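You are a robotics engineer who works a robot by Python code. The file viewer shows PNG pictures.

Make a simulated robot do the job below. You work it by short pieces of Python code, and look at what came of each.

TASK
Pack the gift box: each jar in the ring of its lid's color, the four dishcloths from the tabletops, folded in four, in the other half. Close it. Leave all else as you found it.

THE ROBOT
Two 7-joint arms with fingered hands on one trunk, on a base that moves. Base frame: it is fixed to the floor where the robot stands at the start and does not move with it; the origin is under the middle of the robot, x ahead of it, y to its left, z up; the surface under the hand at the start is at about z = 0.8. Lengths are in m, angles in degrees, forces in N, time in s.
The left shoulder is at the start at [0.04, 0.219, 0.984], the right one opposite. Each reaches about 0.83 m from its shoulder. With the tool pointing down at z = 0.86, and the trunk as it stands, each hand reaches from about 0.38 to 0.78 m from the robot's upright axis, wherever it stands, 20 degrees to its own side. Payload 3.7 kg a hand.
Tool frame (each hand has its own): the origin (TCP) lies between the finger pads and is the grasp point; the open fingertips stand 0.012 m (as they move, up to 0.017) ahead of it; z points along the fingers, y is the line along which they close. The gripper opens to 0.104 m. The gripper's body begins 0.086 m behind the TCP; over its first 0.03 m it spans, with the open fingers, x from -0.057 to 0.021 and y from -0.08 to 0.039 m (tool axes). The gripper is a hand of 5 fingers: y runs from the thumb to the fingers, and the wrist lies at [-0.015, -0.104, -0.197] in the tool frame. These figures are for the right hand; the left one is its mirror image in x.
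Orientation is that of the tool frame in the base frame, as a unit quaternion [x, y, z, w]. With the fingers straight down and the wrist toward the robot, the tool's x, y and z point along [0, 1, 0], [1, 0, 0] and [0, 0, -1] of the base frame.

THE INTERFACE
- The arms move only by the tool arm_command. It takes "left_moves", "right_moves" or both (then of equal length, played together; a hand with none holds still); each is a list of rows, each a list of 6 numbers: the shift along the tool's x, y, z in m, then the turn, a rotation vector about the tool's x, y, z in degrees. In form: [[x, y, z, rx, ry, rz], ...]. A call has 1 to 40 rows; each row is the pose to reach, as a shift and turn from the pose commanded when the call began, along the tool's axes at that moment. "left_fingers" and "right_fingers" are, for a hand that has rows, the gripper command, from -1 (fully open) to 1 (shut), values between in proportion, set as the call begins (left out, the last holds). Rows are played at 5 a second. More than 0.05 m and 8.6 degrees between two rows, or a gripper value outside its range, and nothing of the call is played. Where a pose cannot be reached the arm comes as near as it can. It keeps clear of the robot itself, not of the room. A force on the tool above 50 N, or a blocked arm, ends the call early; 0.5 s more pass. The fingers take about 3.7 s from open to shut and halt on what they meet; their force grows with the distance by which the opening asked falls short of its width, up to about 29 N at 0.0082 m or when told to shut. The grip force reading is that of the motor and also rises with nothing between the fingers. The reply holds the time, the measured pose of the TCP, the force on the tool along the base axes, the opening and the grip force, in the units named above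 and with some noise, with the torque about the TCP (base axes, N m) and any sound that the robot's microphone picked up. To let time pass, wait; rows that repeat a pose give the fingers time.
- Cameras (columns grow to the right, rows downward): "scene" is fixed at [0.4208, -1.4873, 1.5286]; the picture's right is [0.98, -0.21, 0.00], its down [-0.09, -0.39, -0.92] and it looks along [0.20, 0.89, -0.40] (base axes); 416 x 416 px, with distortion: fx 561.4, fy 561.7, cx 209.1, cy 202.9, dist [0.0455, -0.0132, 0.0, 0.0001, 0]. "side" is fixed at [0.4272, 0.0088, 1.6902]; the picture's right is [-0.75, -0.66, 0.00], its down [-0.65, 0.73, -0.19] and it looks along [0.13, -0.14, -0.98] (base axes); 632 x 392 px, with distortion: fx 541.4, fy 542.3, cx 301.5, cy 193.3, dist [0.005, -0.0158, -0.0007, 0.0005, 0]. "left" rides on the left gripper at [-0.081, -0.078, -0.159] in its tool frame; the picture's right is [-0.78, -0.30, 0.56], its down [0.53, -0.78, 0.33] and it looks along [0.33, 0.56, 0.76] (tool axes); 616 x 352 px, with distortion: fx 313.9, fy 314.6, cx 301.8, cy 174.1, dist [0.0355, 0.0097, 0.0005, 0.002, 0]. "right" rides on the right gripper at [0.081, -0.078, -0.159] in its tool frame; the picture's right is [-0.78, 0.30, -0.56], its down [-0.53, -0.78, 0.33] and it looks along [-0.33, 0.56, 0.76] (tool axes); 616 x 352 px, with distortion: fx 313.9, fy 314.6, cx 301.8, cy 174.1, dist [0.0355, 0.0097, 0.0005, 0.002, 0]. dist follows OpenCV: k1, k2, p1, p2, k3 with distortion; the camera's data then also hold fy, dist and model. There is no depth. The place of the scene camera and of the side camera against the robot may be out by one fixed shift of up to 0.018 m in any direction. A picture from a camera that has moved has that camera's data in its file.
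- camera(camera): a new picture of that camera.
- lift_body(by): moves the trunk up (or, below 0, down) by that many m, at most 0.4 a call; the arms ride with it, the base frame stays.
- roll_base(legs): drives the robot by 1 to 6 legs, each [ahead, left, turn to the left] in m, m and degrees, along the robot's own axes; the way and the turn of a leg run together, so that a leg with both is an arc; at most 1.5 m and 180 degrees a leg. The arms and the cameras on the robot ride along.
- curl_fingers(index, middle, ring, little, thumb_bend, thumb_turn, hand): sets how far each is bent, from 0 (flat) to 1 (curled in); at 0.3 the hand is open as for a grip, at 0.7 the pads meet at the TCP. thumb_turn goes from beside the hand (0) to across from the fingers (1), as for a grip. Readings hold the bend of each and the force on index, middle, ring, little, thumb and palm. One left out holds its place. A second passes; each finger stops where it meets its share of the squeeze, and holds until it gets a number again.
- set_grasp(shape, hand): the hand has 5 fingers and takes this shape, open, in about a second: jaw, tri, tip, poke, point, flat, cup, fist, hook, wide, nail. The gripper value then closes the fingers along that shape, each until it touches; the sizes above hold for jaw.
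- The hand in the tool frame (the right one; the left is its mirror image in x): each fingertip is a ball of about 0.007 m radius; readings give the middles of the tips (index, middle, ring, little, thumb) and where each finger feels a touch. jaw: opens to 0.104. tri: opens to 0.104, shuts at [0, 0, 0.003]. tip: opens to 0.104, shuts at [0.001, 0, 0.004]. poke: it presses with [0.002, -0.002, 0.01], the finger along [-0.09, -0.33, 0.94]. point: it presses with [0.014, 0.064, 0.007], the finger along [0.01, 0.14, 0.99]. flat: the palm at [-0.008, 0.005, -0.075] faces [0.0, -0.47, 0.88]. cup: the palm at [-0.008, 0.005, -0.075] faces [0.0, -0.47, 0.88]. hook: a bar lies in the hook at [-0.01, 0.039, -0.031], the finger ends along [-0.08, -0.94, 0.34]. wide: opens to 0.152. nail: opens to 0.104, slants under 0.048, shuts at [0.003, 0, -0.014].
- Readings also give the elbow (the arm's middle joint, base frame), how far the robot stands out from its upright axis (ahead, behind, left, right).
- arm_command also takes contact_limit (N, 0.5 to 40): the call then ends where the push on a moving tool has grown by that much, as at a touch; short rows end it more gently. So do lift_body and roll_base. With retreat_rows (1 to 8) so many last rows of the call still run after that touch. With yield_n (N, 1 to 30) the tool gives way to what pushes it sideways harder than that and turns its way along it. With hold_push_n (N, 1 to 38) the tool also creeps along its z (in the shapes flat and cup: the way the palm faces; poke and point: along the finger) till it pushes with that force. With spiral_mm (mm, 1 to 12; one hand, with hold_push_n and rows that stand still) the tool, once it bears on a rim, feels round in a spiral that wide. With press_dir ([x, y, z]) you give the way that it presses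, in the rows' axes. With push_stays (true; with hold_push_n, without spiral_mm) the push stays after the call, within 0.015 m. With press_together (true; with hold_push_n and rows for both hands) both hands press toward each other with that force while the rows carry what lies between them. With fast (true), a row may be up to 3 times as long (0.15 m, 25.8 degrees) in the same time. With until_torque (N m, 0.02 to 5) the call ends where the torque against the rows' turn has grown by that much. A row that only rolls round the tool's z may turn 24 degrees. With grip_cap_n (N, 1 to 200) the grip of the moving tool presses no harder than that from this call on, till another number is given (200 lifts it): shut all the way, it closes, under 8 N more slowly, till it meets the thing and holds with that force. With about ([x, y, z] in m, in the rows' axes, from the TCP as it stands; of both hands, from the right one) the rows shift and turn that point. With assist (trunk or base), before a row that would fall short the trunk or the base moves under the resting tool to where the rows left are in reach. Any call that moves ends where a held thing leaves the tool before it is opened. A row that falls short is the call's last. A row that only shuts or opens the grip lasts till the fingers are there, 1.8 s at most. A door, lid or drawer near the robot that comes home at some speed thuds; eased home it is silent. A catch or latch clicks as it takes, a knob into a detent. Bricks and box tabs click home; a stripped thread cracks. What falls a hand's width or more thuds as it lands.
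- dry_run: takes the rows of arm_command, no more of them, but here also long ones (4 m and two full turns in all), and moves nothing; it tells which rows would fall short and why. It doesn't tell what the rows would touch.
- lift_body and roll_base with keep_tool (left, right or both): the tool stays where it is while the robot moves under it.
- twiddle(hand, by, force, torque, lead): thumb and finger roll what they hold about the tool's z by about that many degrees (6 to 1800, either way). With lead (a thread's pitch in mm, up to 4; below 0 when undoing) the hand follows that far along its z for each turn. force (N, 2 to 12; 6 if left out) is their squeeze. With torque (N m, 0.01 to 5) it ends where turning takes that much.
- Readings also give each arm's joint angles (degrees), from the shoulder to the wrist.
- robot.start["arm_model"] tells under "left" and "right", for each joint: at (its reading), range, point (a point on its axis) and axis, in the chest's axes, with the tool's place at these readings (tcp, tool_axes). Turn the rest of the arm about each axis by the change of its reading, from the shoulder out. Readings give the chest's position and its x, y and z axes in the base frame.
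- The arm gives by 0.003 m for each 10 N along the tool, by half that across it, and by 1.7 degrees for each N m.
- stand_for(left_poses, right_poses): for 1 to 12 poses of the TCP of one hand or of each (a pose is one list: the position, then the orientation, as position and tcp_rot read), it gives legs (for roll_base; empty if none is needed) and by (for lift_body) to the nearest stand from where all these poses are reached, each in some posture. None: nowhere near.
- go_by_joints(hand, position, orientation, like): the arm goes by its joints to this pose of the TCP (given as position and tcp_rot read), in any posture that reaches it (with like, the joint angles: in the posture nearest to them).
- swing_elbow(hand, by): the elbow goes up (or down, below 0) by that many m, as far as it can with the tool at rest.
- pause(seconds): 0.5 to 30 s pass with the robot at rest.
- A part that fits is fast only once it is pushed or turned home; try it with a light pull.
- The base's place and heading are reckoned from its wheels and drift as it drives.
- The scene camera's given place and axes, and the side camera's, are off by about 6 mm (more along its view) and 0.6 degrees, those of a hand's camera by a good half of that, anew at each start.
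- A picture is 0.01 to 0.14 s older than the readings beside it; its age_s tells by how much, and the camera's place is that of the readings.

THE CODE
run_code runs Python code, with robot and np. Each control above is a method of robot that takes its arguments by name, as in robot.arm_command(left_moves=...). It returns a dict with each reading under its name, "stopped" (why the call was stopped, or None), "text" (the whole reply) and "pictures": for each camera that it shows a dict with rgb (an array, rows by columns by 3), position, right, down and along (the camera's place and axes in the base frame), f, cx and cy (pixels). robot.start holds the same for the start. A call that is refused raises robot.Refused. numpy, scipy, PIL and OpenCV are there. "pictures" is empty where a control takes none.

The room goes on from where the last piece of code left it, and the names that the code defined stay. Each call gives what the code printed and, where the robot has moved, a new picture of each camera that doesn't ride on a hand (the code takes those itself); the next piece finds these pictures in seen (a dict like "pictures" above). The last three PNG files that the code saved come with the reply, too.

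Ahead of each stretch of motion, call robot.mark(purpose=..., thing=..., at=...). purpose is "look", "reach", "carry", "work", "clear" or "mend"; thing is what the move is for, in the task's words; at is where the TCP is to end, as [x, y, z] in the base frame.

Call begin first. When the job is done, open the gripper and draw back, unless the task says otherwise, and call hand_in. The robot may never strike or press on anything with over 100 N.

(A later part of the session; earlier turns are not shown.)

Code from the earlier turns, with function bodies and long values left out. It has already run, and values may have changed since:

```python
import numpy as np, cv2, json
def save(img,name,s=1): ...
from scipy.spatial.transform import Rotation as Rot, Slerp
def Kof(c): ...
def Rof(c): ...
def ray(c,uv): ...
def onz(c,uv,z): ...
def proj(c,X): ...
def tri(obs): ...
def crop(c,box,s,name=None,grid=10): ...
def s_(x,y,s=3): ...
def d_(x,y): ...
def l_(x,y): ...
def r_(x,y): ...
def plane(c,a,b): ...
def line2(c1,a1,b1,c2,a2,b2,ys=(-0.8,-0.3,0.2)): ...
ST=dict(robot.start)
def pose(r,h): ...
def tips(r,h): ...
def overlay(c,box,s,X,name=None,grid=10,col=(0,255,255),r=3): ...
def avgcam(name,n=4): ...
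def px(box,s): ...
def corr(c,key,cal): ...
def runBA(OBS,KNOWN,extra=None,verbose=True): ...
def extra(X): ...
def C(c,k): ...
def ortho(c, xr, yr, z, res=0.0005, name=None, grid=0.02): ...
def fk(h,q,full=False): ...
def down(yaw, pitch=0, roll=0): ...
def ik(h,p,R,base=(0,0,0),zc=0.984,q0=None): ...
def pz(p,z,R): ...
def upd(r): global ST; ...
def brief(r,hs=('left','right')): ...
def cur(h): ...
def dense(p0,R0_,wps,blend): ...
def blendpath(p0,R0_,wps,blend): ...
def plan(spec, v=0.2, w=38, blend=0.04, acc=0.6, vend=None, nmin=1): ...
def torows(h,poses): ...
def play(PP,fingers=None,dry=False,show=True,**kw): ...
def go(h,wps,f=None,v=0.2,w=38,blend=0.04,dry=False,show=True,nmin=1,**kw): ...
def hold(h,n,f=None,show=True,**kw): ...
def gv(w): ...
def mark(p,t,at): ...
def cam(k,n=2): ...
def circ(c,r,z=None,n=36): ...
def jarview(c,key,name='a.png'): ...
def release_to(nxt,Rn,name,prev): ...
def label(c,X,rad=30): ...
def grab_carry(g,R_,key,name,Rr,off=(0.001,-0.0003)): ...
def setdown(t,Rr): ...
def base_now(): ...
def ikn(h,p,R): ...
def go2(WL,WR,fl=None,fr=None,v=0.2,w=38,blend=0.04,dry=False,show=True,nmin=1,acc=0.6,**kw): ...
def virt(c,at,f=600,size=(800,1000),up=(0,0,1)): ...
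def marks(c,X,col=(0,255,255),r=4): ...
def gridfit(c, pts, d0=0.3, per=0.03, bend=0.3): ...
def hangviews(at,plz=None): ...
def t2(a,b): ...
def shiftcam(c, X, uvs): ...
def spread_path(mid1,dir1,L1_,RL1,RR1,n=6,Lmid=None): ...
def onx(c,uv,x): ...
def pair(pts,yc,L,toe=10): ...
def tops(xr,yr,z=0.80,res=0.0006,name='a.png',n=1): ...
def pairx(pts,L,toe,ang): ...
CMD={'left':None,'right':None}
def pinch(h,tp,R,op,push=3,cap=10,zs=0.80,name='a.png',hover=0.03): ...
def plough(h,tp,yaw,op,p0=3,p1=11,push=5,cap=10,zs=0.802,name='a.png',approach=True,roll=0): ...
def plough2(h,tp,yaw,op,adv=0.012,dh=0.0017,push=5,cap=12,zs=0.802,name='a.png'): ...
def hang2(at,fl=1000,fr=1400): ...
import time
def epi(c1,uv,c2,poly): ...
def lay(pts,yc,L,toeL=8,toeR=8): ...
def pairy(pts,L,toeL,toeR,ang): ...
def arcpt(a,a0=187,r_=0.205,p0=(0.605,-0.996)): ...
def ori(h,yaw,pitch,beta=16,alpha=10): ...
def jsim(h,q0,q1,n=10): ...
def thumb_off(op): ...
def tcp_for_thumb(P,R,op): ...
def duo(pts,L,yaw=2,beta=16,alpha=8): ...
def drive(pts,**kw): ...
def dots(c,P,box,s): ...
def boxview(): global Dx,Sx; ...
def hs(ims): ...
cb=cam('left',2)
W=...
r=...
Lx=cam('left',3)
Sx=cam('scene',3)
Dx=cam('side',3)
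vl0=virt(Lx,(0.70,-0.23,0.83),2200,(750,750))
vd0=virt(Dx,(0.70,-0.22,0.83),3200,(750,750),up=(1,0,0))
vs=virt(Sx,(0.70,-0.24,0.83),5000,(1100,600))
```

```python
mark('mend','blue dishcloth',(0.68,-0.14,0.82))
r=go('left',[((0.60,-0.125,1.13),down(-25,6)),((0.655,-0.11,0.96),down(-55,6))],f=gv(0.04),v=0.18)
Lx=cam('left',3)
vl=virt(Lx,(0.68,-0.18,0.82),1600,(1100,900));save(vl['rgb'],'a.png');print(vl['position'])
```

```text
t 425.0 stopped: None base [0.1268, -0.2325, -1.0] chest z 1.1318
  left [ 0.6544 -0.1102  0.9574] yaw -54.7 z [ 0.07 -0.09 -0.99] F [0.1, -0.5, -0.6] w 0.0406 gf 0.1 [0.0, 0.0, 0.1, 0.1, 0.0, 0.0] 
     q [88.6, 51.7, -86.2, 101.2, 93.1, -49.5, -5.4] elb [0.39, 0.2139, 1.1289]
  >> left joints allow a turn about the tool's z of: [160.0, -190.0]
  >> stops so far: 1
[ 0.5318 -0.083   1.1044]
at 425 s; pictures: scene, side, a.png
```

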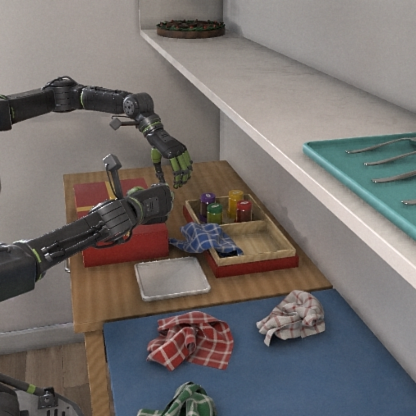

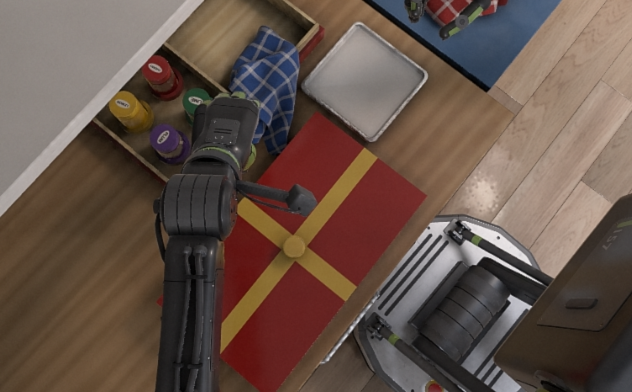

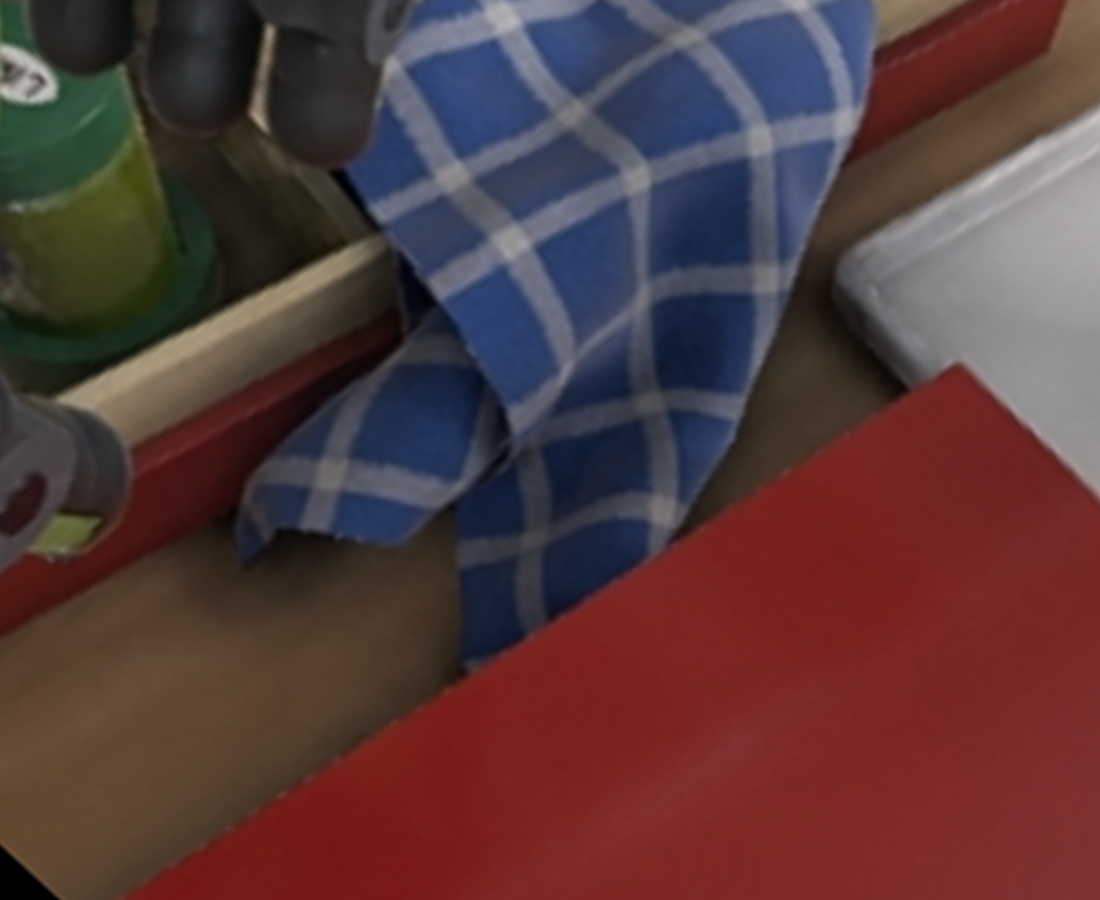

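```python
for a,b in [((380,215),(153,257)),((440,292),(147,343)),((513,420),(158,447)),((452,177),(217,255)),((512,243),(208,338)),((567,365),(218,425)),((640,180),(322,332)),((640,295),(316,398)),((650,402),(298,462)),((332,472),(44,415)),((405,545),(60,478)),((572,115),(325,252)),((762,137),(430,343))]: print(a,tri([(vl,a),(vl0,b)]))
print(onz(vl,(960,365),0.88),onz(vl,(500,655),0.88),onz(vl,(100,580),0.803))
```

```text
(380, 215) (array([ 0.7284, -0.1702,  0.8541]), [0.0002, 0.0002])
(440, 292) (array([ 0.7014, -0.1686,  0.8589]), [0.0, 0.0])
(513, 420) (array([ 0.6771, -0.1698,  0.8436]), [0.0003, 0.0003])
(452, 177) (array([ 0.7282, -0.1876,  0.8546]), [0.0001, 0.0001])
(512, 243) (array([ 0.7009, -0.1852,  0.8629]), [0.0003, 0.0003])
(567, 365) (array([ 0.683 , -0.1862,  0.8424]), [0.0002, 0.0002])
(640, 180) (array([ 0.7016, -0.2158,  0.8614]), [0.0001, 0.0001])
(640, 295) (array([ 0.6935, -0.2127,  0.8339]), [0.0011, 0.0011])
(650, 402) (array([ 0.6807, -0.2069,  0.8145]), [0.0005, 0.0005])
(332, 472) (array([ 0.6917, -0.1369,  0.8332]), [0.0007, 0.0007])
(405, 545) (array([ 0.6739, -0.1414,  0.8273]), [0.0005, 0.0005])
(572, 115) (array([ 0.7276, -0.2172,  0.8561]), [0.0005, 0.0005])
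(762, 137) (array([ 0.6983, -0.2445,  0.8596]), [0.0005, 0.0005])
[ 0.6247 -0.2275  0.88  ] [ 0.622  -0.1329  0.88  ] [ 0.7139 -0.0886  0.803 ]
at 425 s; pictures: none, as the robot has not moved
```

```python
Rr=down(0,14);tp=np.array([0.7035,-0.192,0.854])
WL=[((0.62,-0.05,1.03),down(-35,4,-15)),((0.60,0.0,1.08),down(-20,2,-30)),((0.59,0.02,1.10),down(-12,0,-40))]
WR=[((0.62,-0.34,1.02),down(4,6,45)),((0.67,-0.25,0.96),down(2,12,12)),(tp-Rr.apply([0,0,0.045]),Rr)]
r=go2(WL,WR,dry=True,v=0.16)
if 'fall short' not in r['text']:
    mark('mend','blue dishcloth',tp)
    r=go2(WL,WR,v=0.16,fr=gv(0.04),fl=gv(0.05))
    Rx=cam('right',3)
    vr=virt(Rx,(0.70,-0.19,0.85),1500,(1100,900));save(vr['rgb'],'a.png');print(vr['position'])
```

```text
13 every row is in reach
left fingertips at the last pose, as now bent (base frame): [[0.613, 0.008, 1.098], [0.616, 0.02, 1.087], [0.619, 0.034, 1.079], [0.625, 0.054, 1.079], [0.56, 0.024, 1.095]]
right fingertips at the last pose, as now bent (base frame): [[0.714, -0.187, 0.898], [0.714, -0.204, 0.898], [0.714, -0.22, 0.903], [0.712, -0.236, 0.914], [0.67, -0.193, 0.889]]
t 428.8 stopped: None base [0.1268, -0.2325, -1.0] chest z 1.1299
  left [0.5882 0.0205 1.0972] yaw -11.7 z [-0.13 -0.63 -0.77] F [-0.1, -1.8, -2.8] w 0.0485 gf 0.0 [0.0, 0.1, 0.0, 0.0, 0.1, 0.1] 
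     q [97.6, 78.9, -77.9, 104.8, 118.3, -60.5, 27.9] elb [0.258, 0.2881, 1.1452]
  right [ 0.6924 -0.1926  0.897 ] yaw -0.2 z [ 0.24 -0.   -0.97] F [-0.1, 0.1, 0.2] w 0.0383 gf 0.0 [0.1, 0.0, 0.0, 0.0, 0.0, 0.1] 
     q [94.9, 7.3, -108.0, 91.5, 41.1, -72.8, 99.0] elb [0.482, -0.483, 1.151]
  >> left joints allow a turn about the tool's z of: [120.0, -150.0]
  >> right joints allow a turn about the tool's z of: [90.0, -60.0]
  >> stops so far: 1
[ 0.5802 -0.1126  1.0318]
at 429 s; pictures: scene, side, a.png
```

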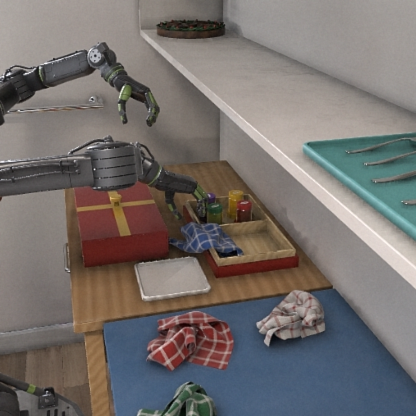

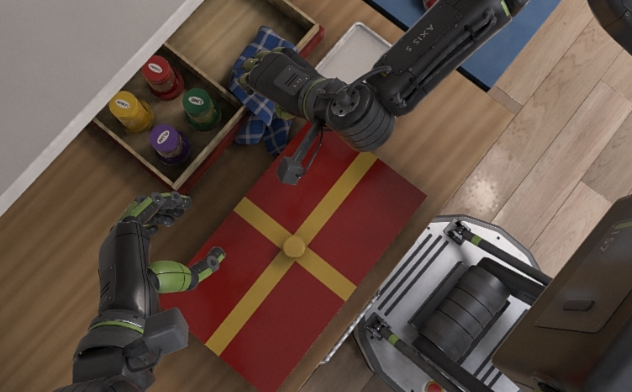

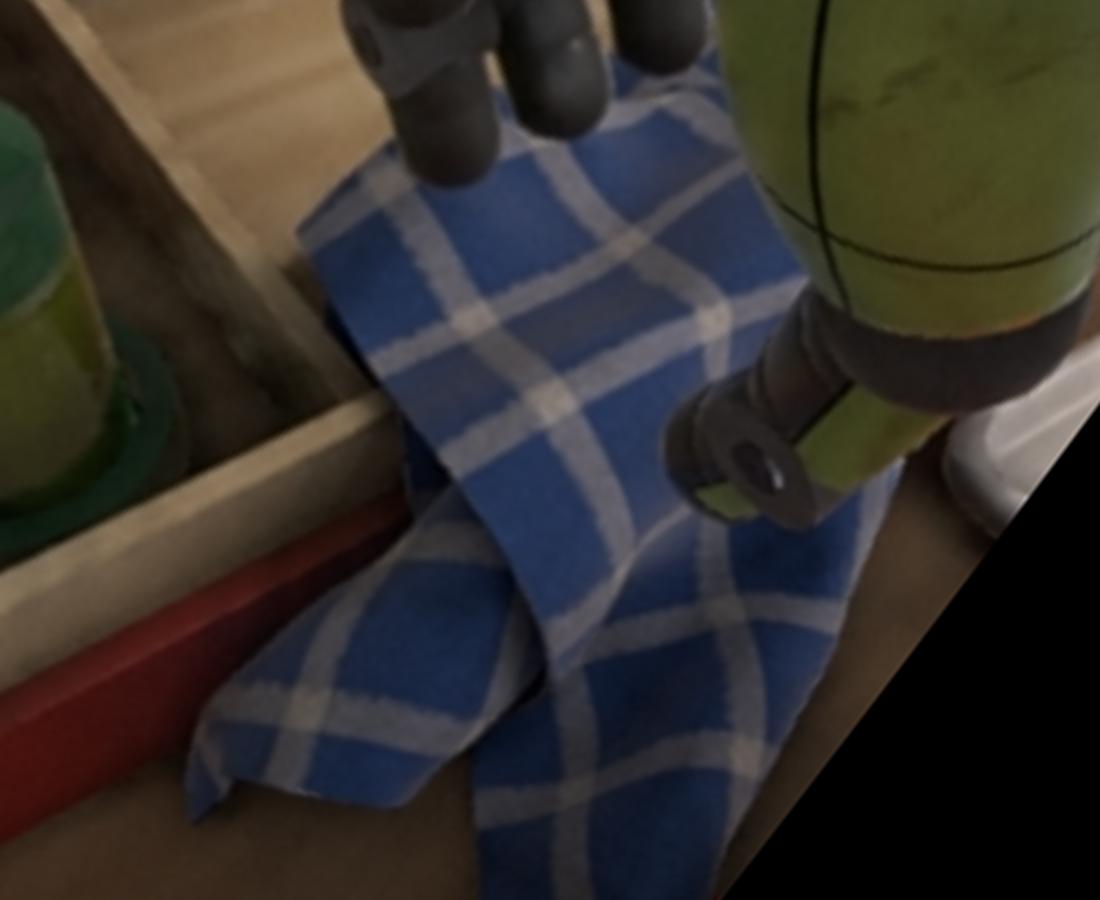

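```python
print(onz(vr,(552,402),0.860),onz(vr,(475,320),0.852),onz(vr,(620,570),0.840),onz(vr,(452,465),0.856),onz(vr,(200,490),0.848),onz(vr,(200,520),0.848))
print(tri([(vr,(552,402)),(vl,(512,243))]))
Rr=down(0,12);print(Rr.apply([0,0.0275,0.0035]),Rr.apply([0,-0.0275,0.0025]))
```

```text
[ 0.7009 -0.1909  0.86  ] [ 0.728  -0.1935  0.852 ] [ 0.6812 -0.1906  0.84  ] [ 0.7015 -0.1737  0.856 ] [ 0.7238 -0.1418  0.848 ] [ 0.7186 -0.1394  0.848 ]
(array([ 0.5942, -0.1211,  1.0136]), [0.001, 0.001])
[0.0276 0.     0.0023] [-0.0264  0.     -0.0082]
at 429 s; pictures: none, as the robot has not moved
```

```python
def gq(h):
    T=np.array(ST[h+'_fingertips']);return dict(dy=round(float((T[0,1]+T[1,1])/2-T[4,1]),4),splay=round(float(abs(T[0,0]-T[1,0])),4),di=round(float(np.linalg.norm(T[0]-T[4])),4),dm=round(float(np.linalg.norm(T[1]-T[4])),4),gf=ST[h+'_finger_force'])
r=go('right',[((0.702,-0.193,0.8555),Rr)],v=0.05,contact_limit=2,show=False);print(r['stopped'],r['right_position'])
ca=cam('right',1)
r=hold('right',9,f=1,grip_cap_n=8);print(gq('right'))
cb=cam('right',2)
save(np.hstack([virt(c,(0.70,-0.19,0.855),1700,(750,700))['rgb'] for c in (ca,cb)]),'a.png')
```

```text
None [0.7009, -0.1945, 0.8549]
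t 434.8 stopped: None base [0.1268, -0.2325, -1.0] chest z 1.1337
  right [ 0.7008 -0.1942  0.8542] yaw 0.1 z [ 0.21 -0.01 -0.98] F [0.1, 0.1, -0.1] w 0.0 gf 8.3 [0.1, 0.0, 0.0, 0.0, 0.1, 0.1] 
     q [90.4, 5.8, -110.8, 86.0, 39.2, -68.4, 98.9] elb [0.483, -0.4759, 1.13]
  >> right joints allow a turn about the tool's z of: [80.0, -50.0]
  >> stops so far: 1
{'dy': 0.0153, 'splay': 0.0189, 'di': 0.0165, 'dm': 0.0199, 'gf': 8.3}
at 435 s; pictures: scene, side, a.png
```

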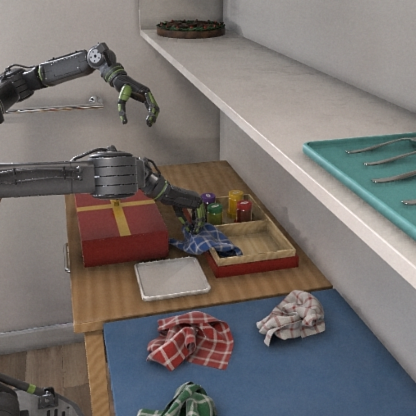

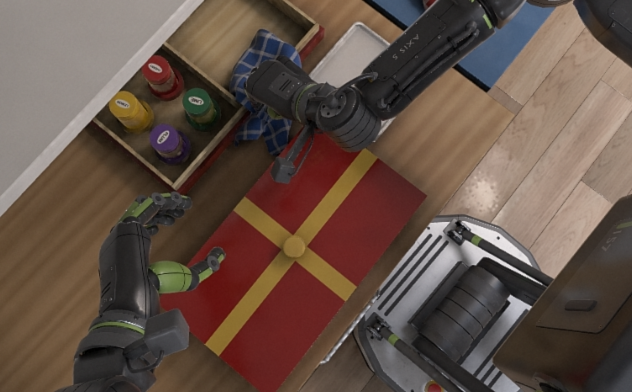

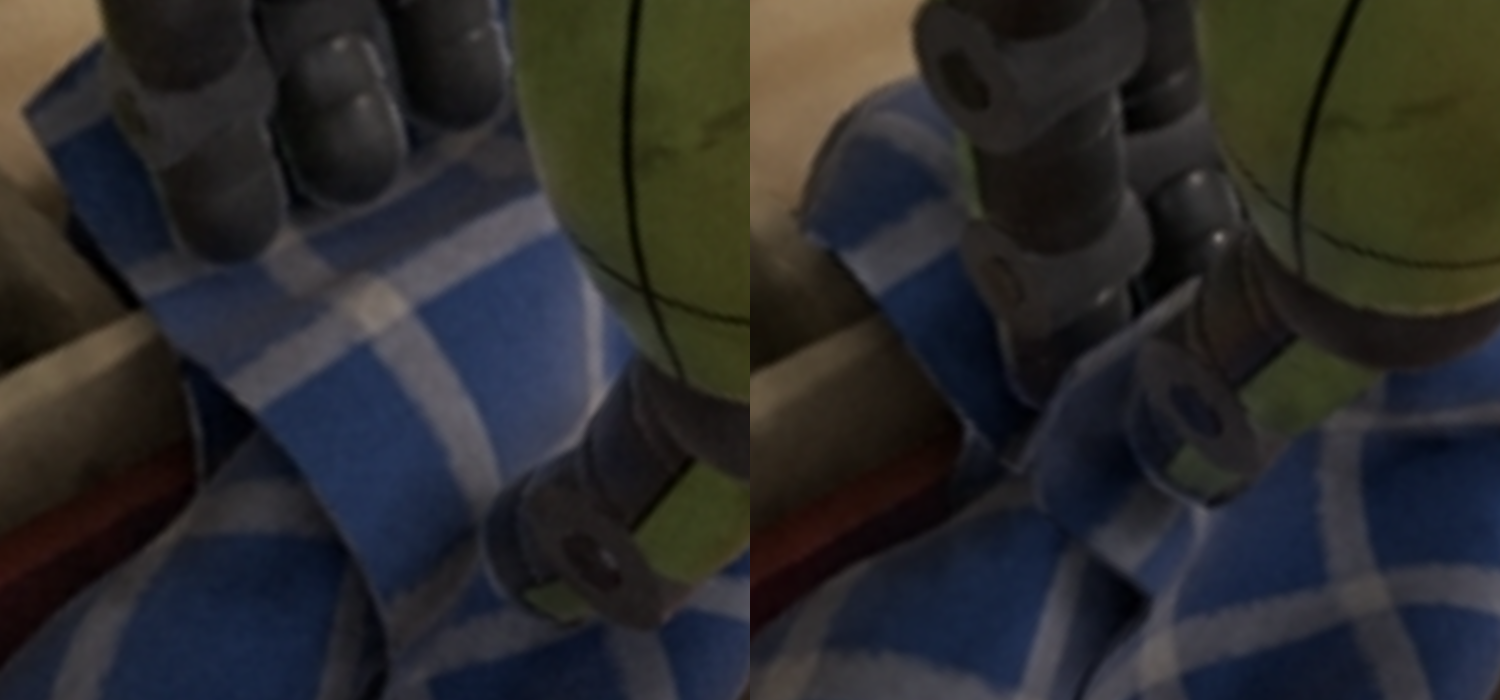

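```python
WR=[((0.70,-0.21,0.96),ori('right',0,16,5,0)),((0.665,-0.25,1.08),ori('right',0,20,14,0)),((0.615,-0.28,1.205),ori('right',0,16,22,0))]
WL=[((0.585,0.0,1.10),down(-10,0,-50)),((0.585,-0.04,1.10),down(-8,0,-62)),((0.59,-0.10,1.10),down(-6,0,-70))]
r=go2(WL,WR,dry=True,v=0.13)
if 'fall short' not in r['text']:
    r=go2(WL,WR,v=0.13)
    time.sleep(3);print(gq('right'))
    vl,vr=hang2((0.615,-0.27,1.08),800,1100)
    Sx=cam('scene',3);vs=virt(Sx,(0.615,-0.27,1.06),2400,(600,800));save(vs['rgb'],'b.png')
```

```text
16 every row is in reach
left fingertips at the last pose, as now bent (base frame): [[0.621, -0.11, 1.105], [0.622, -0.104, 1.088], [0.623, -0.095, 1.075], [0.626, -0.079, 1.064], [0.557, -0.1, 1.099]]
right fingertips at the last pose, as now bent (base frame): [[0.62, -0.272, 1.204], [0.622, -0.289, 1.199], [0.618, -0.305, 1.194], [0.618, -0.325, 1.201], [0.607, -0.278, 1.197]]
t 438.6 stopped: None base [0.1268, -0.2325, -1.0] chest z 1.1321
  left [ 0.5899 -0.101   1.0995] yaw -6.3 z [-0.1  -0.93 -0.34] F [0.1, -1.7, -3.6] w 0.0488 gf 0.0 [0.0, 0.0, 0.0, 0.0, 0.0, 0.1] 
     q [87.1, 75.5, -82.3, 117.2, 126.8, -25.2, 40.7] elb [0.278, 0.282, 1.13]
  right [ 0.6151 -0.2799  1.2048] yaw -0.0 z [ 0.25  0.37 -0.89] F [0.1, 0.0, -0.6] w 0.0 gf 8.3 [0.0, 0.0, 0.0, 0.1, 0.1, 0.1] 
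     q [120.9, 37.9, -83.7, 111.1, 75.0, -71.7, 84.3] elb [0.387, -0.639, 1.2689]
  >> left joints allow a turn about the tool's z of: [0.0, -160.0]
  >> right joints allow a turn about the tool's z of: [140.0, -200.0]
  >> stops so far: 1
{'dy': 0.0136, 'splay': 0.0182, 'di': 0.0152, 'dm': 0.0178, 'gf': 8.3}
at 441 s; pictures: scene, side, a.png, b.png
```

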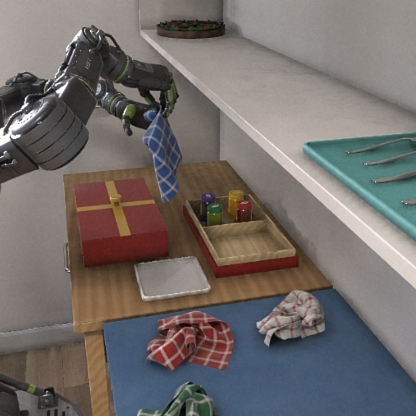

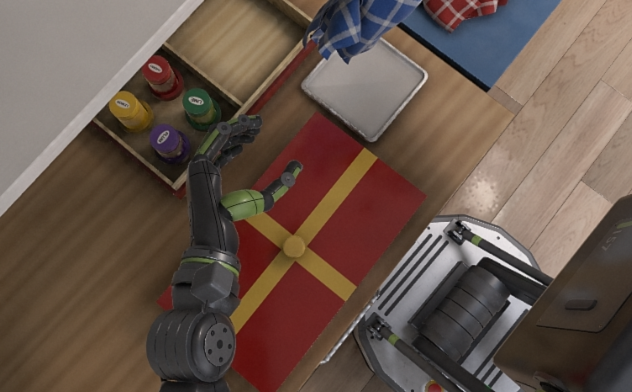

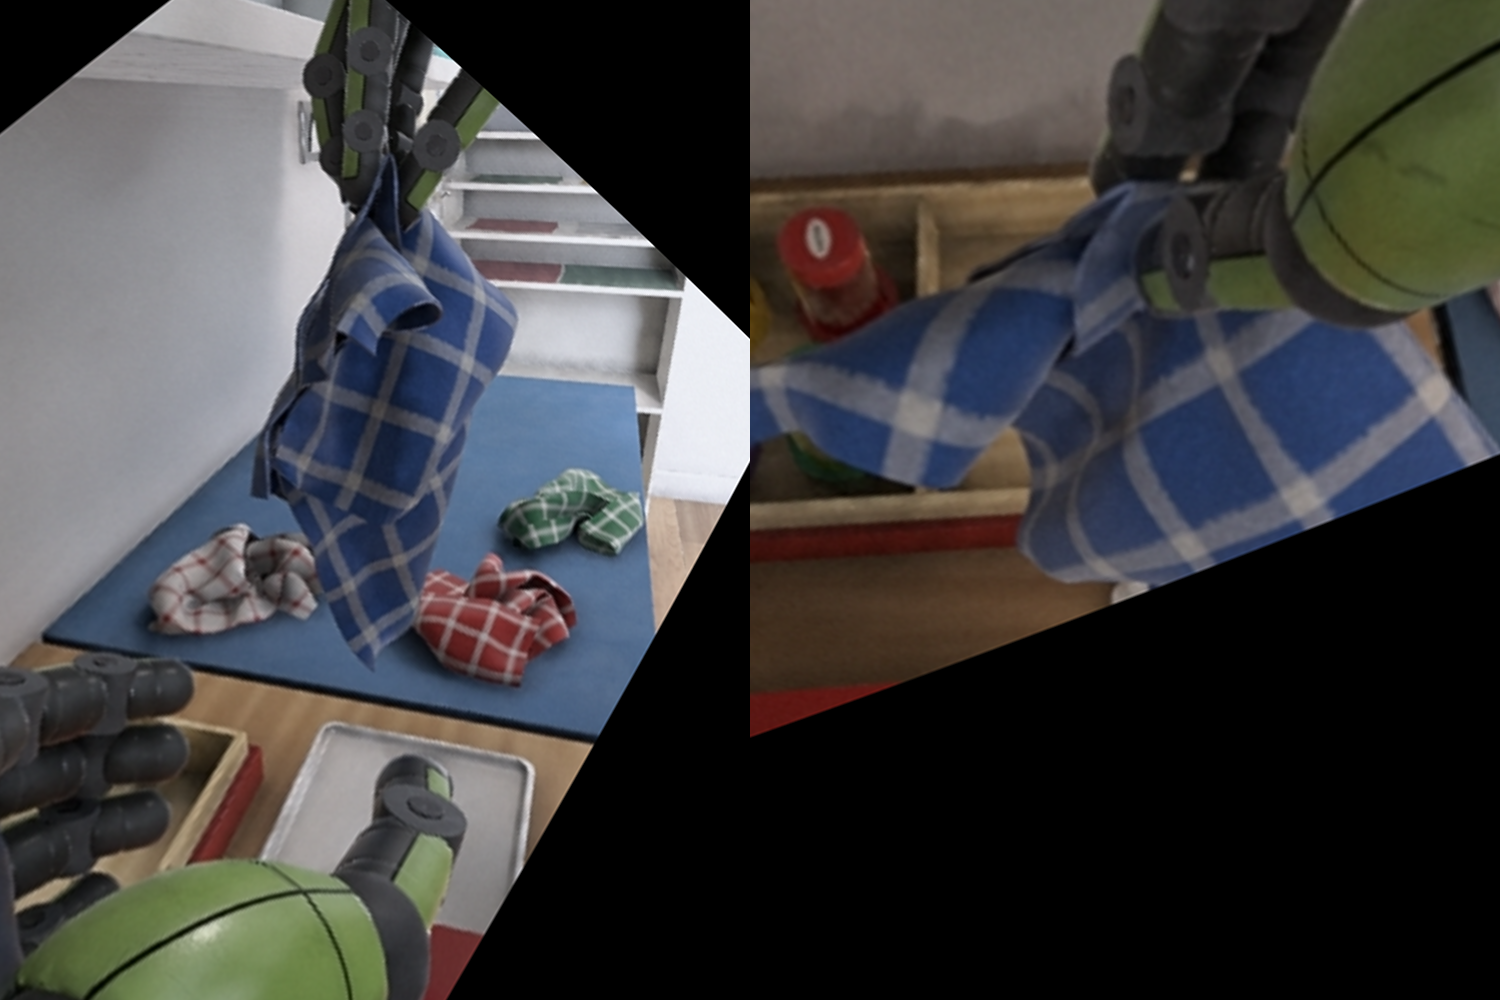

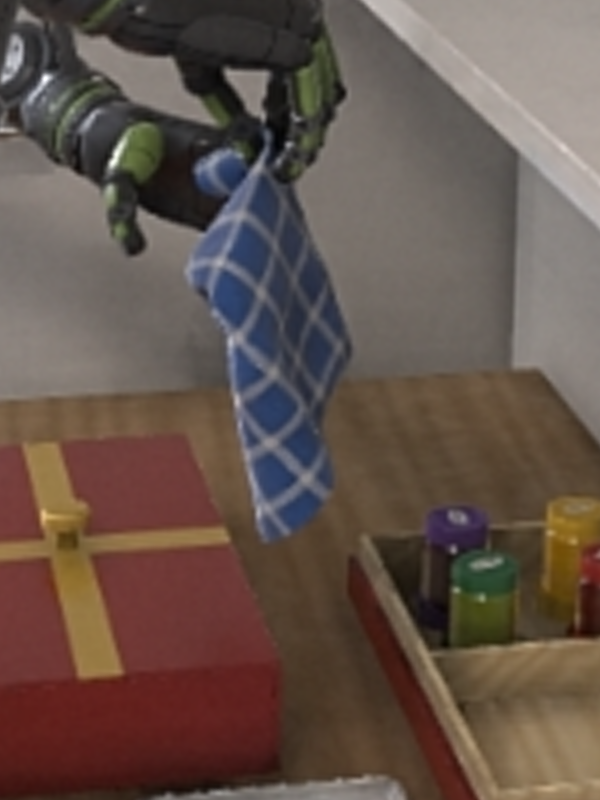

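```python
Lx=cam('left',3);Rx=cam('right',3);Dx=cam('side',3)
vl=virt(Lx,(0.605,-0.235,1.165),2400,(750,750));vr=virt(Rx,(0.605,-0.235,1.165),1500,(750,750))
save(np.hstack([vl['rgb'],vr['rgb']]),'a.png')
TR=tips(ST,'right');print(TR,proj(vl,TR),proj(vr,TR),vl['position'],vr['position'])
```

```text
[[ 0.6205 -0.2711  1.2036]
 [ 0.6223 -0.2883  1.1979]
 [ 0.618  -0.3052  1.1947]
 [ 0.6187 -0.3233  1.2009]
 [ 0.6079 -0.2778  1.1983]] [[340.0788  11.2543]
 [366.4188  42.1634]
 [429.8047  54.2021]
 [458.0133  -0.8296]
 [448.1415  50.5391]] [[ 679.8227  176.7347]
 [ 806.1561  220.7116]
 [ 928.2809  288.0977]
 [1093.3871  284.8047]
 [ 710.1877  290.256 ]] [0.5268 0.0252 1.2314] [ 0.4932 -0.264   1.3534]
at 441 s; pictures: a.png
```

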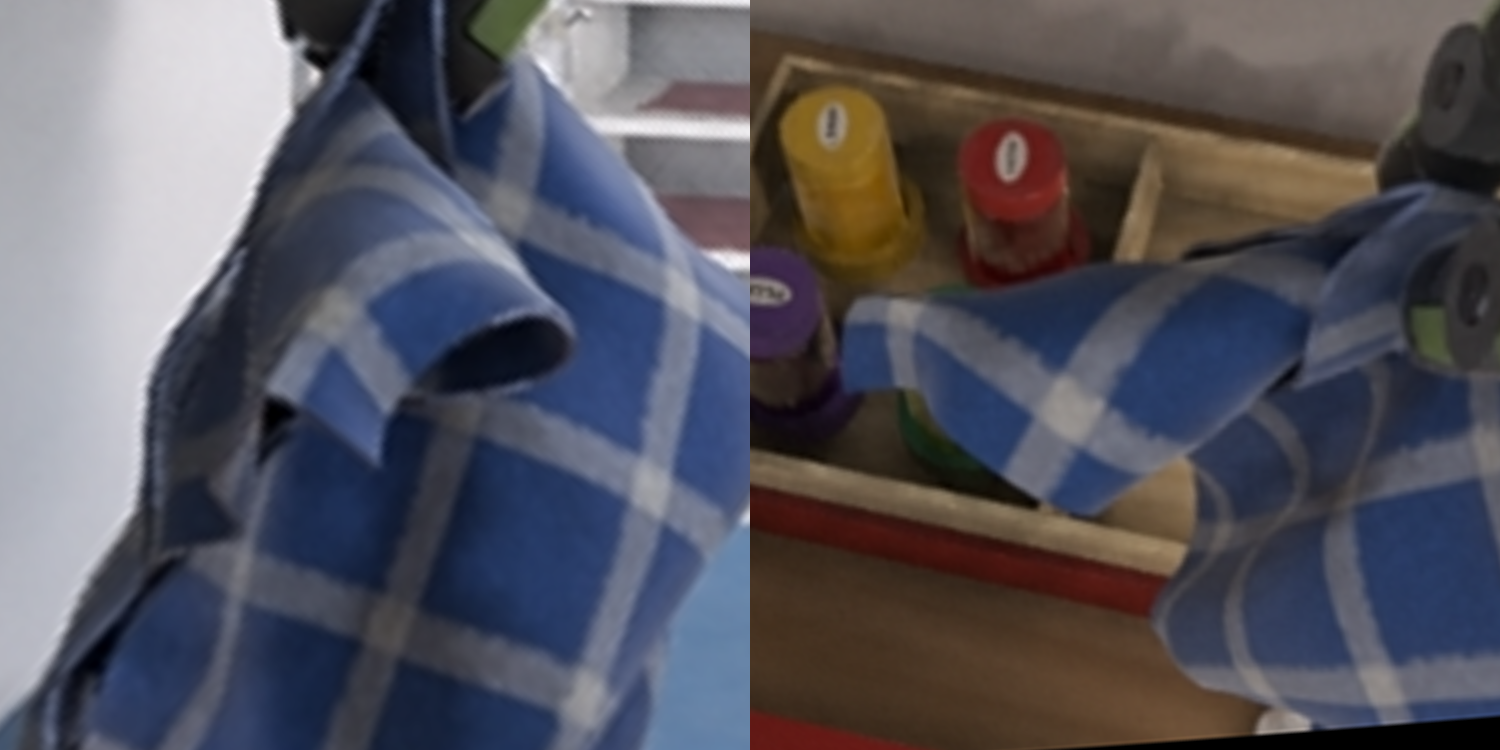

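```python
vl2=shiftcam(vl,TR[[0,4]],[(325,5),(462,55)]) if False else vl
pts={}
for k,a,b in [('tip',(380,465),(95,392)),('c1',(330,310),(158,315)),('c2',(485,245),(322,410)),('loop',(575,340),(340,512)),('e1',(398,392),(155,388)),('e2',(285,390),(105,310)),('e3',(520,305),(275,485))]:
    pts[k],e=tri([(vl2,a),(vr,b)]);print(k,pts[k],e)
for yaw,pt,ro in [(-90,90,0),(-75,90,0),(-60,90,0),(-75,75,0),(-60,75,0),(-75,90,-25),(-60,90,-25)]:
    R=down(yaw,pt)*Rot.from_euler('z',ro,degrees=True)
    print(yaw,pt,ro,R.apply([0,1,0]).round(2),ikn('left',np.array([0.60,-0.215,1.165]),R),ik('left',np.array([0.60,-0.215,1.165]),R,base_now(),1.133,[50,50,-70,120,-30,-60,100]))
```

```text
tip [ 0.5923 -0.1961  1.1655] [0.0006, 0.0006]
c1 [ 0.5999 -0.2049  1.1787] [0.001, 0.001]
c2 [ 0.5899 -0.2317  1.1811] [0.0014, 0.0014]
loop [ 0.5808 -0.2365  1.17  ] [0.001, 0.001]
e1 [ 0.5929 -0.2058  1.1704] [0.0009, 0.0009]
e2 [ 0.602  -0.1953  1.1727] [0.0006, 0.0006]
e3 [ 0.5829 -0.2272  1.1747] [0.0034, 0.0034]
-90 90 0 [0. 0. 1.] (array([ 86.,  45., -98.,  94.,  50.,  60.,  47.]), 0.0, array([0.41, 0.19, 1.11])) (array([ 48.,  33., -39.,  94.,  -5.,  47.,  86.]), 0.0, array([0.39, 0.14, 0.96]))
-75 90 0 [ 0. -0.  1.] (array([ 79.,  51., -90., 107.,  61.,  46.,  25.]), 0.0, array([0.39, 0.21, 1.09])) (array([ 38.,  33., -32., 107., -12.,  29.,  82.]), 0.0, array([0.36, 0.15, 0.93]))
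-60 90 0 [0. 0. 1.] (array([ 68.,  53., -78., 118.,  83.,  36.,  -8.]), 0.0, array([0.37, 0.22, 1.06])) (array([ 84.,  53., -98., 119., -90., -47., 169.]), 1.8, array([0.38, 0.22, 1.11]))
-75 75 0 [ 0.07 -0.25  0.97] (array([ 94.,  55., -99., 110.,  57.,  34.,  37.]), 0.0, array([0.38, 0.23, 1.14])) (array([ 54.,  46., -46., 110., -15.,  22.,  96.]), 0.0, array([0.37, 0.2 , 1.01]))
-60 75 0 [ 0.13 -0.22  0.97] (array([ 80.,  58., -81., 122.,  99.,  20., -15.]), 0.0, array([0.36, 0.24, 1.1 ])) (array([ 52.,  50., -48., 122., -29.,  -2., 103.]), 0.0, array([0.36, 0.21, 1.01]))
-75 90 -25 [0.41 0.11 0.91] (array([ 70.,  53., -79., 117.,  87.,  33.,  18.]), 0.0, array([0.37, 0.22, 1.07])) (array([ 34.,  35., -32., 117., -16.,   7., 105.]), 0.0, array([0.34, 0.15, 0.92]))
-60 90 -25 [0.37 0.21 0.91] (array([ 71.,  52., -83., 126., 116.,  44., -19.]), 0.0, array([0.38, 0.22, 1.07])) (array([ 33.,  35., -37., 126., -43., -15., 120.]), 0.0, array([0.34, 0.15, 0.92]))
at 441 s; pictures: none, as the robot has not moved
```

```python
R=down(-82,84)
W=[((0.59,-0.125,1.15),Slerp([0,1],Rot.concatenate([cur('left')[1],R]))(0.7)),((0.594,-0.17,1.177),R),((0.599,-0.2135,1.180),R)]
r=go('left',W,dry=True,v=0.1,w=45,blend=0.02)
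if 'fall short' not in r['text']:
    mark('mend','blue dishcloth',W[-1][0])
    r=go('left',W,v=0.1,w=45,blend=0.02,f=gv(0.036))
    time.sleep(1)
    Lx=cam('left',2);Rx=cam('right',2)
    vl=virt(Lx,(0.60,-0.22,1.175),1700,(750,750));vr=virt(Rx,(0.60,-0.22,1.175),1500,(750,750))
    save(np.hstack([vl['rgb'],vr['rgb']]),'a.png')
```

```text
13 every row is in reach
left fingertips at the last pose, as now bent (base frame): [[0.594, -0.222, 1.212], [0.611, -0.22, 1.212], [0.626, -0.214, 1.212], [0.64, -0.2, 1.216], [0.598, -0.214, 1.147]]
Traceback (most recent call last):
  File "code144", line 6, in <module>
    r=go('left',W,v=0.1,w=45,blend=0.02,f=gv(0.036))
  File "code9", line 71, in go
    return play(plan({h:wps},v,w,blend,nmin=nmin),None if f is None else {h:f},dry,show,**kw)
  File "code9", line 65, in play
    r=upd(robot.arm_command(**a,**kw))
          ~~~~~~~~~~~~~~~~~^^^^^^^^^^
Refused: row 2 steps farther than a row can; nothing moved
at 441 s; pictures: scene, side
```

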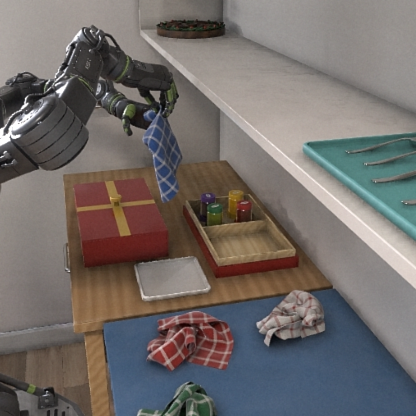

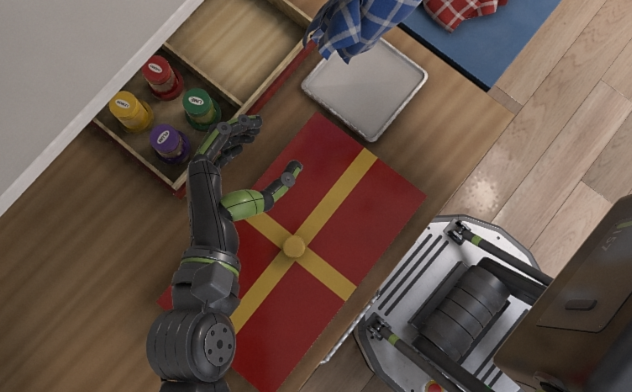

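```python
r=go('left',W,v=0.1,w=38,blend=0.02,f=gv(0.036))
time.sleep(1)
Lx=cam('left',2);Rx=cam('right',2)
vl=virt(Lx,(0.60,-0.22,1.175),1700,(750,750));vr=virt(Rx,(0.60,-0.22,1.175),1500,(750,750))
save(np.hstack([vl['rgb'],vr['rgb']]),'a.png')
```

```text
t 444.9 stopped: None base [0.1268, -0.2325, -1.0] chest z 1.1332
  left [ 0.5981 -0.2158  1.1805] yaw -79.8 z [ 0.13 -0.99 -0.1 ] F [1.0, 1.6, -0.8] w 0.0376 gf 0.1 [0.0, 0.0, 0.0, 0.0, 0.0, 0.0] 
     q [39.3, 23.4, -18.4, 103.1, 134.2, -42.3, -61.9] elb [0.3762, 0.098, 0.9191]
  >> left joints allow a turn about the tool's z of: [150.0, -70.0]
  >> the left forearm leant on something, up to 8 N
  >> stops so far: 1
at 446 s; pictures: scene, side, a.png
```

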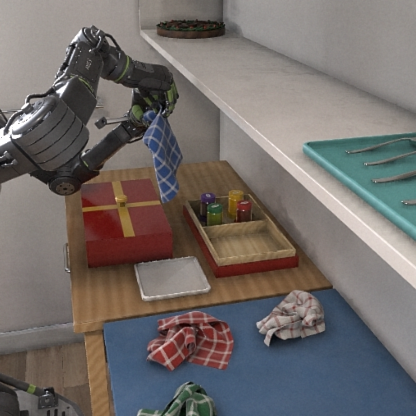

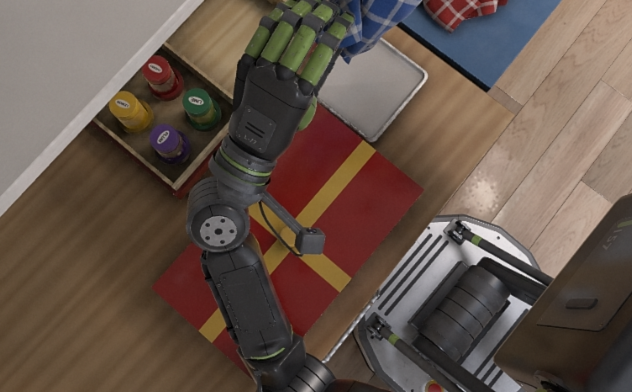

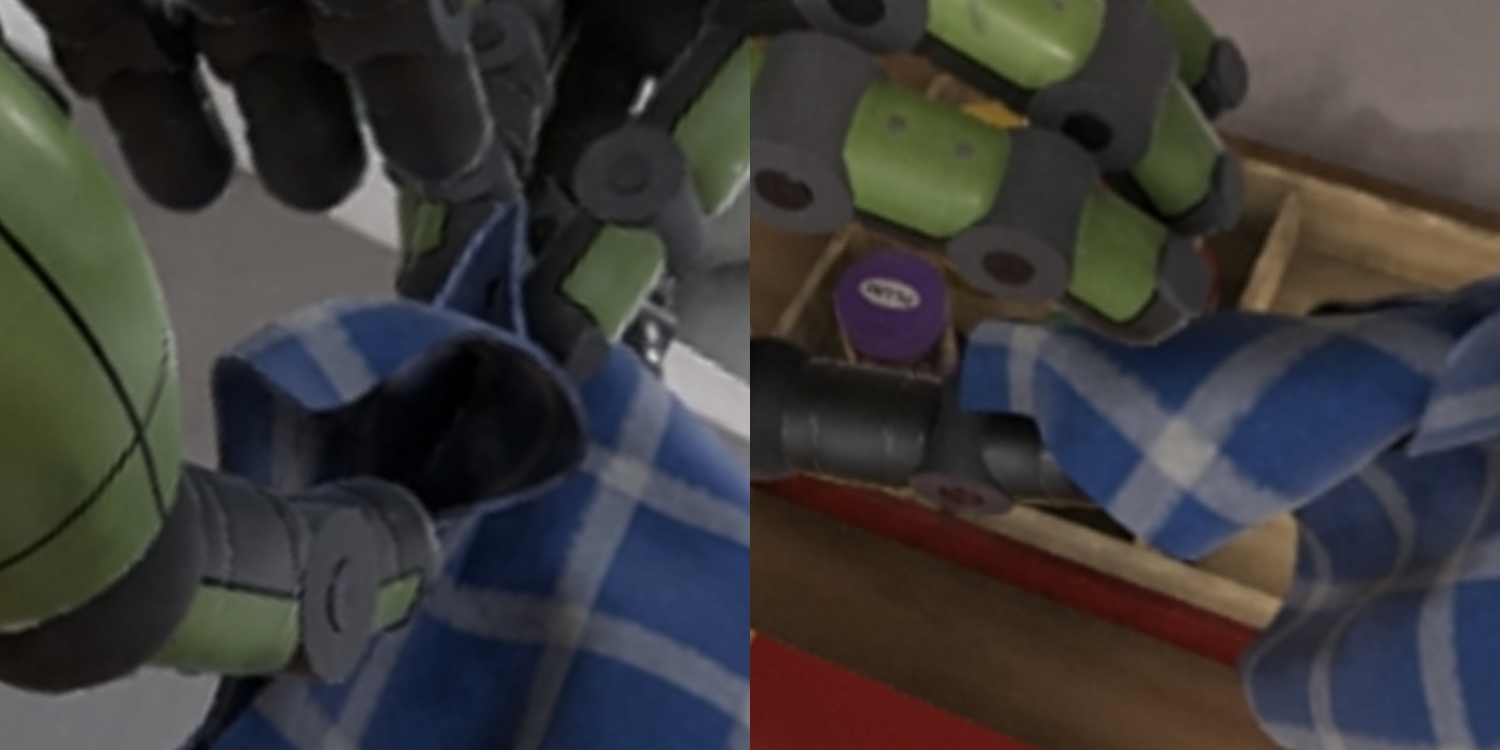

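```python
r=upd(robot.swing_elbow(hand='left',by=0.07));brief(r,('left',));CMD['left']=None
time.sleep(0.5)
Lx=cam('left',1);Rx=cam('right',1)
a=virt(Lx,(0.60,-0.22,1.175),1700,(750,750));b=virt(Rx,(0.60,-0.22,1.175),1500,(750,750))
save(np.hstack([a['rgb'],b['rgb']]),'a.png')
```

```text
t 446.9 stopped: None base [0.1268, -0.2325, -1.0] chest z 1.1323
  left [ 0.5991 -0.2149  1.1799] yaw -79.7 z [ 0.14 -0.98 -0.1 ] F [0.8, 1.6, -0.8] w 0.0376 gf 0.0 [0.1, 0.0, 0.0, 0.0, 0.0, 0.1] 
     q [46.8, 36.3, -34.8, 103.2, 162.5, -33.8, -83.4] elb [0.379, 0.1571, 0.9651]
  >> left hand out of reach, approached as far as the arm can: row 1
  >> the left forearm leant on something, up to 11 N
  >> stops so far: 1
at 448 s; pictures: scene, side, a.png
```

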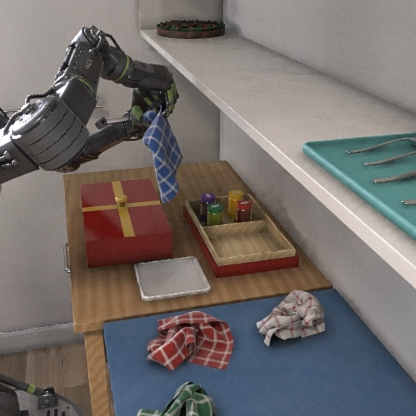

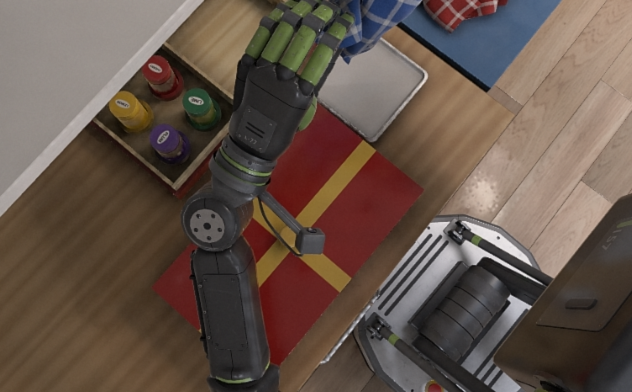

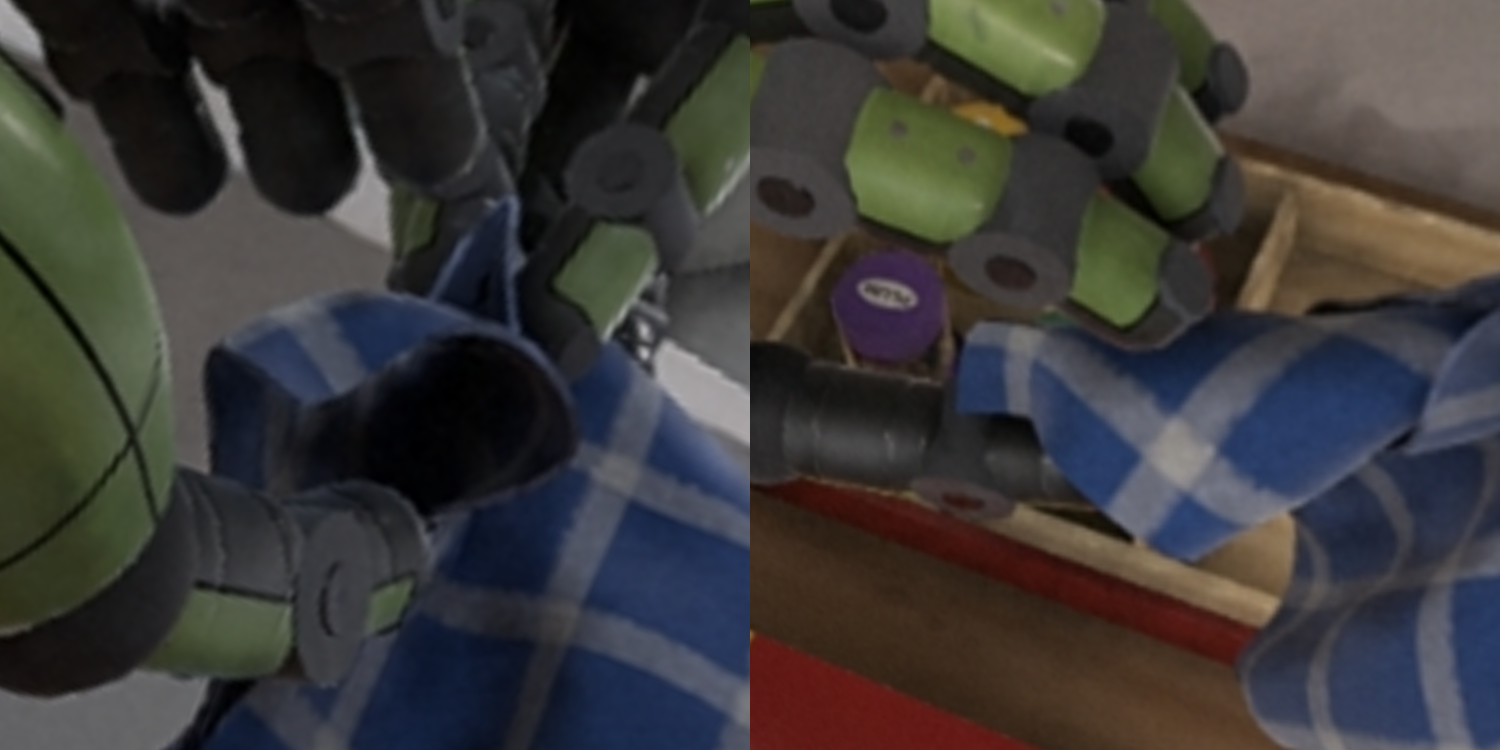

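```python
r=hold('left',8,f=1,grip_cap_n=8);print(gq('left'))
time.sleep(1);r=upd(robot.pause(seconds=0.5));print(gq('left'))
Lx=cam('left',1);Rx=cam('right',1)
a=virt(Lx,(0.60,-0.22,1.175),1700,(750,750));b=virt(Rx,(0.60,-0.22,1.175),1500,(750,750))
save(np.hstack([a['rgb'],b['rgb']]),'a.png')
```

```text
t 454.0 stopped: None base [0.1268, -0.2325, -1.0] chest z 1.1324
  left [ 0.5988 -0.2151  1.1801] yaw -79.8 z [ 0.14 -0.99 -0.1 ] F [1.0, 1.7, -0.9] w 0.0 gf 8.1 [0.0, 0.1, 0.0, 0.0, 0.1, 0.1] 
     q [46.7, 36.2, -34.7, 103.2, 162.3, -33.8, -83.2] elb [0.379, 0.1559, 0.9649]
  >> left joints allow a turn about the tool's z of: [150.0, -60.0]
  >> stops so far: 1
{'dy': 0.0071, 'splay': 0.0171, 'di': 0.0142, 'dm': 0.0144, 'gf': 8.1}
{'dy': 0.0071, 'splay': 0.0171, 'di': 0.0142, 'dm': 0.0144, 'gf': 7.7}
at 456 s; pictures: scene, side, a.png
```

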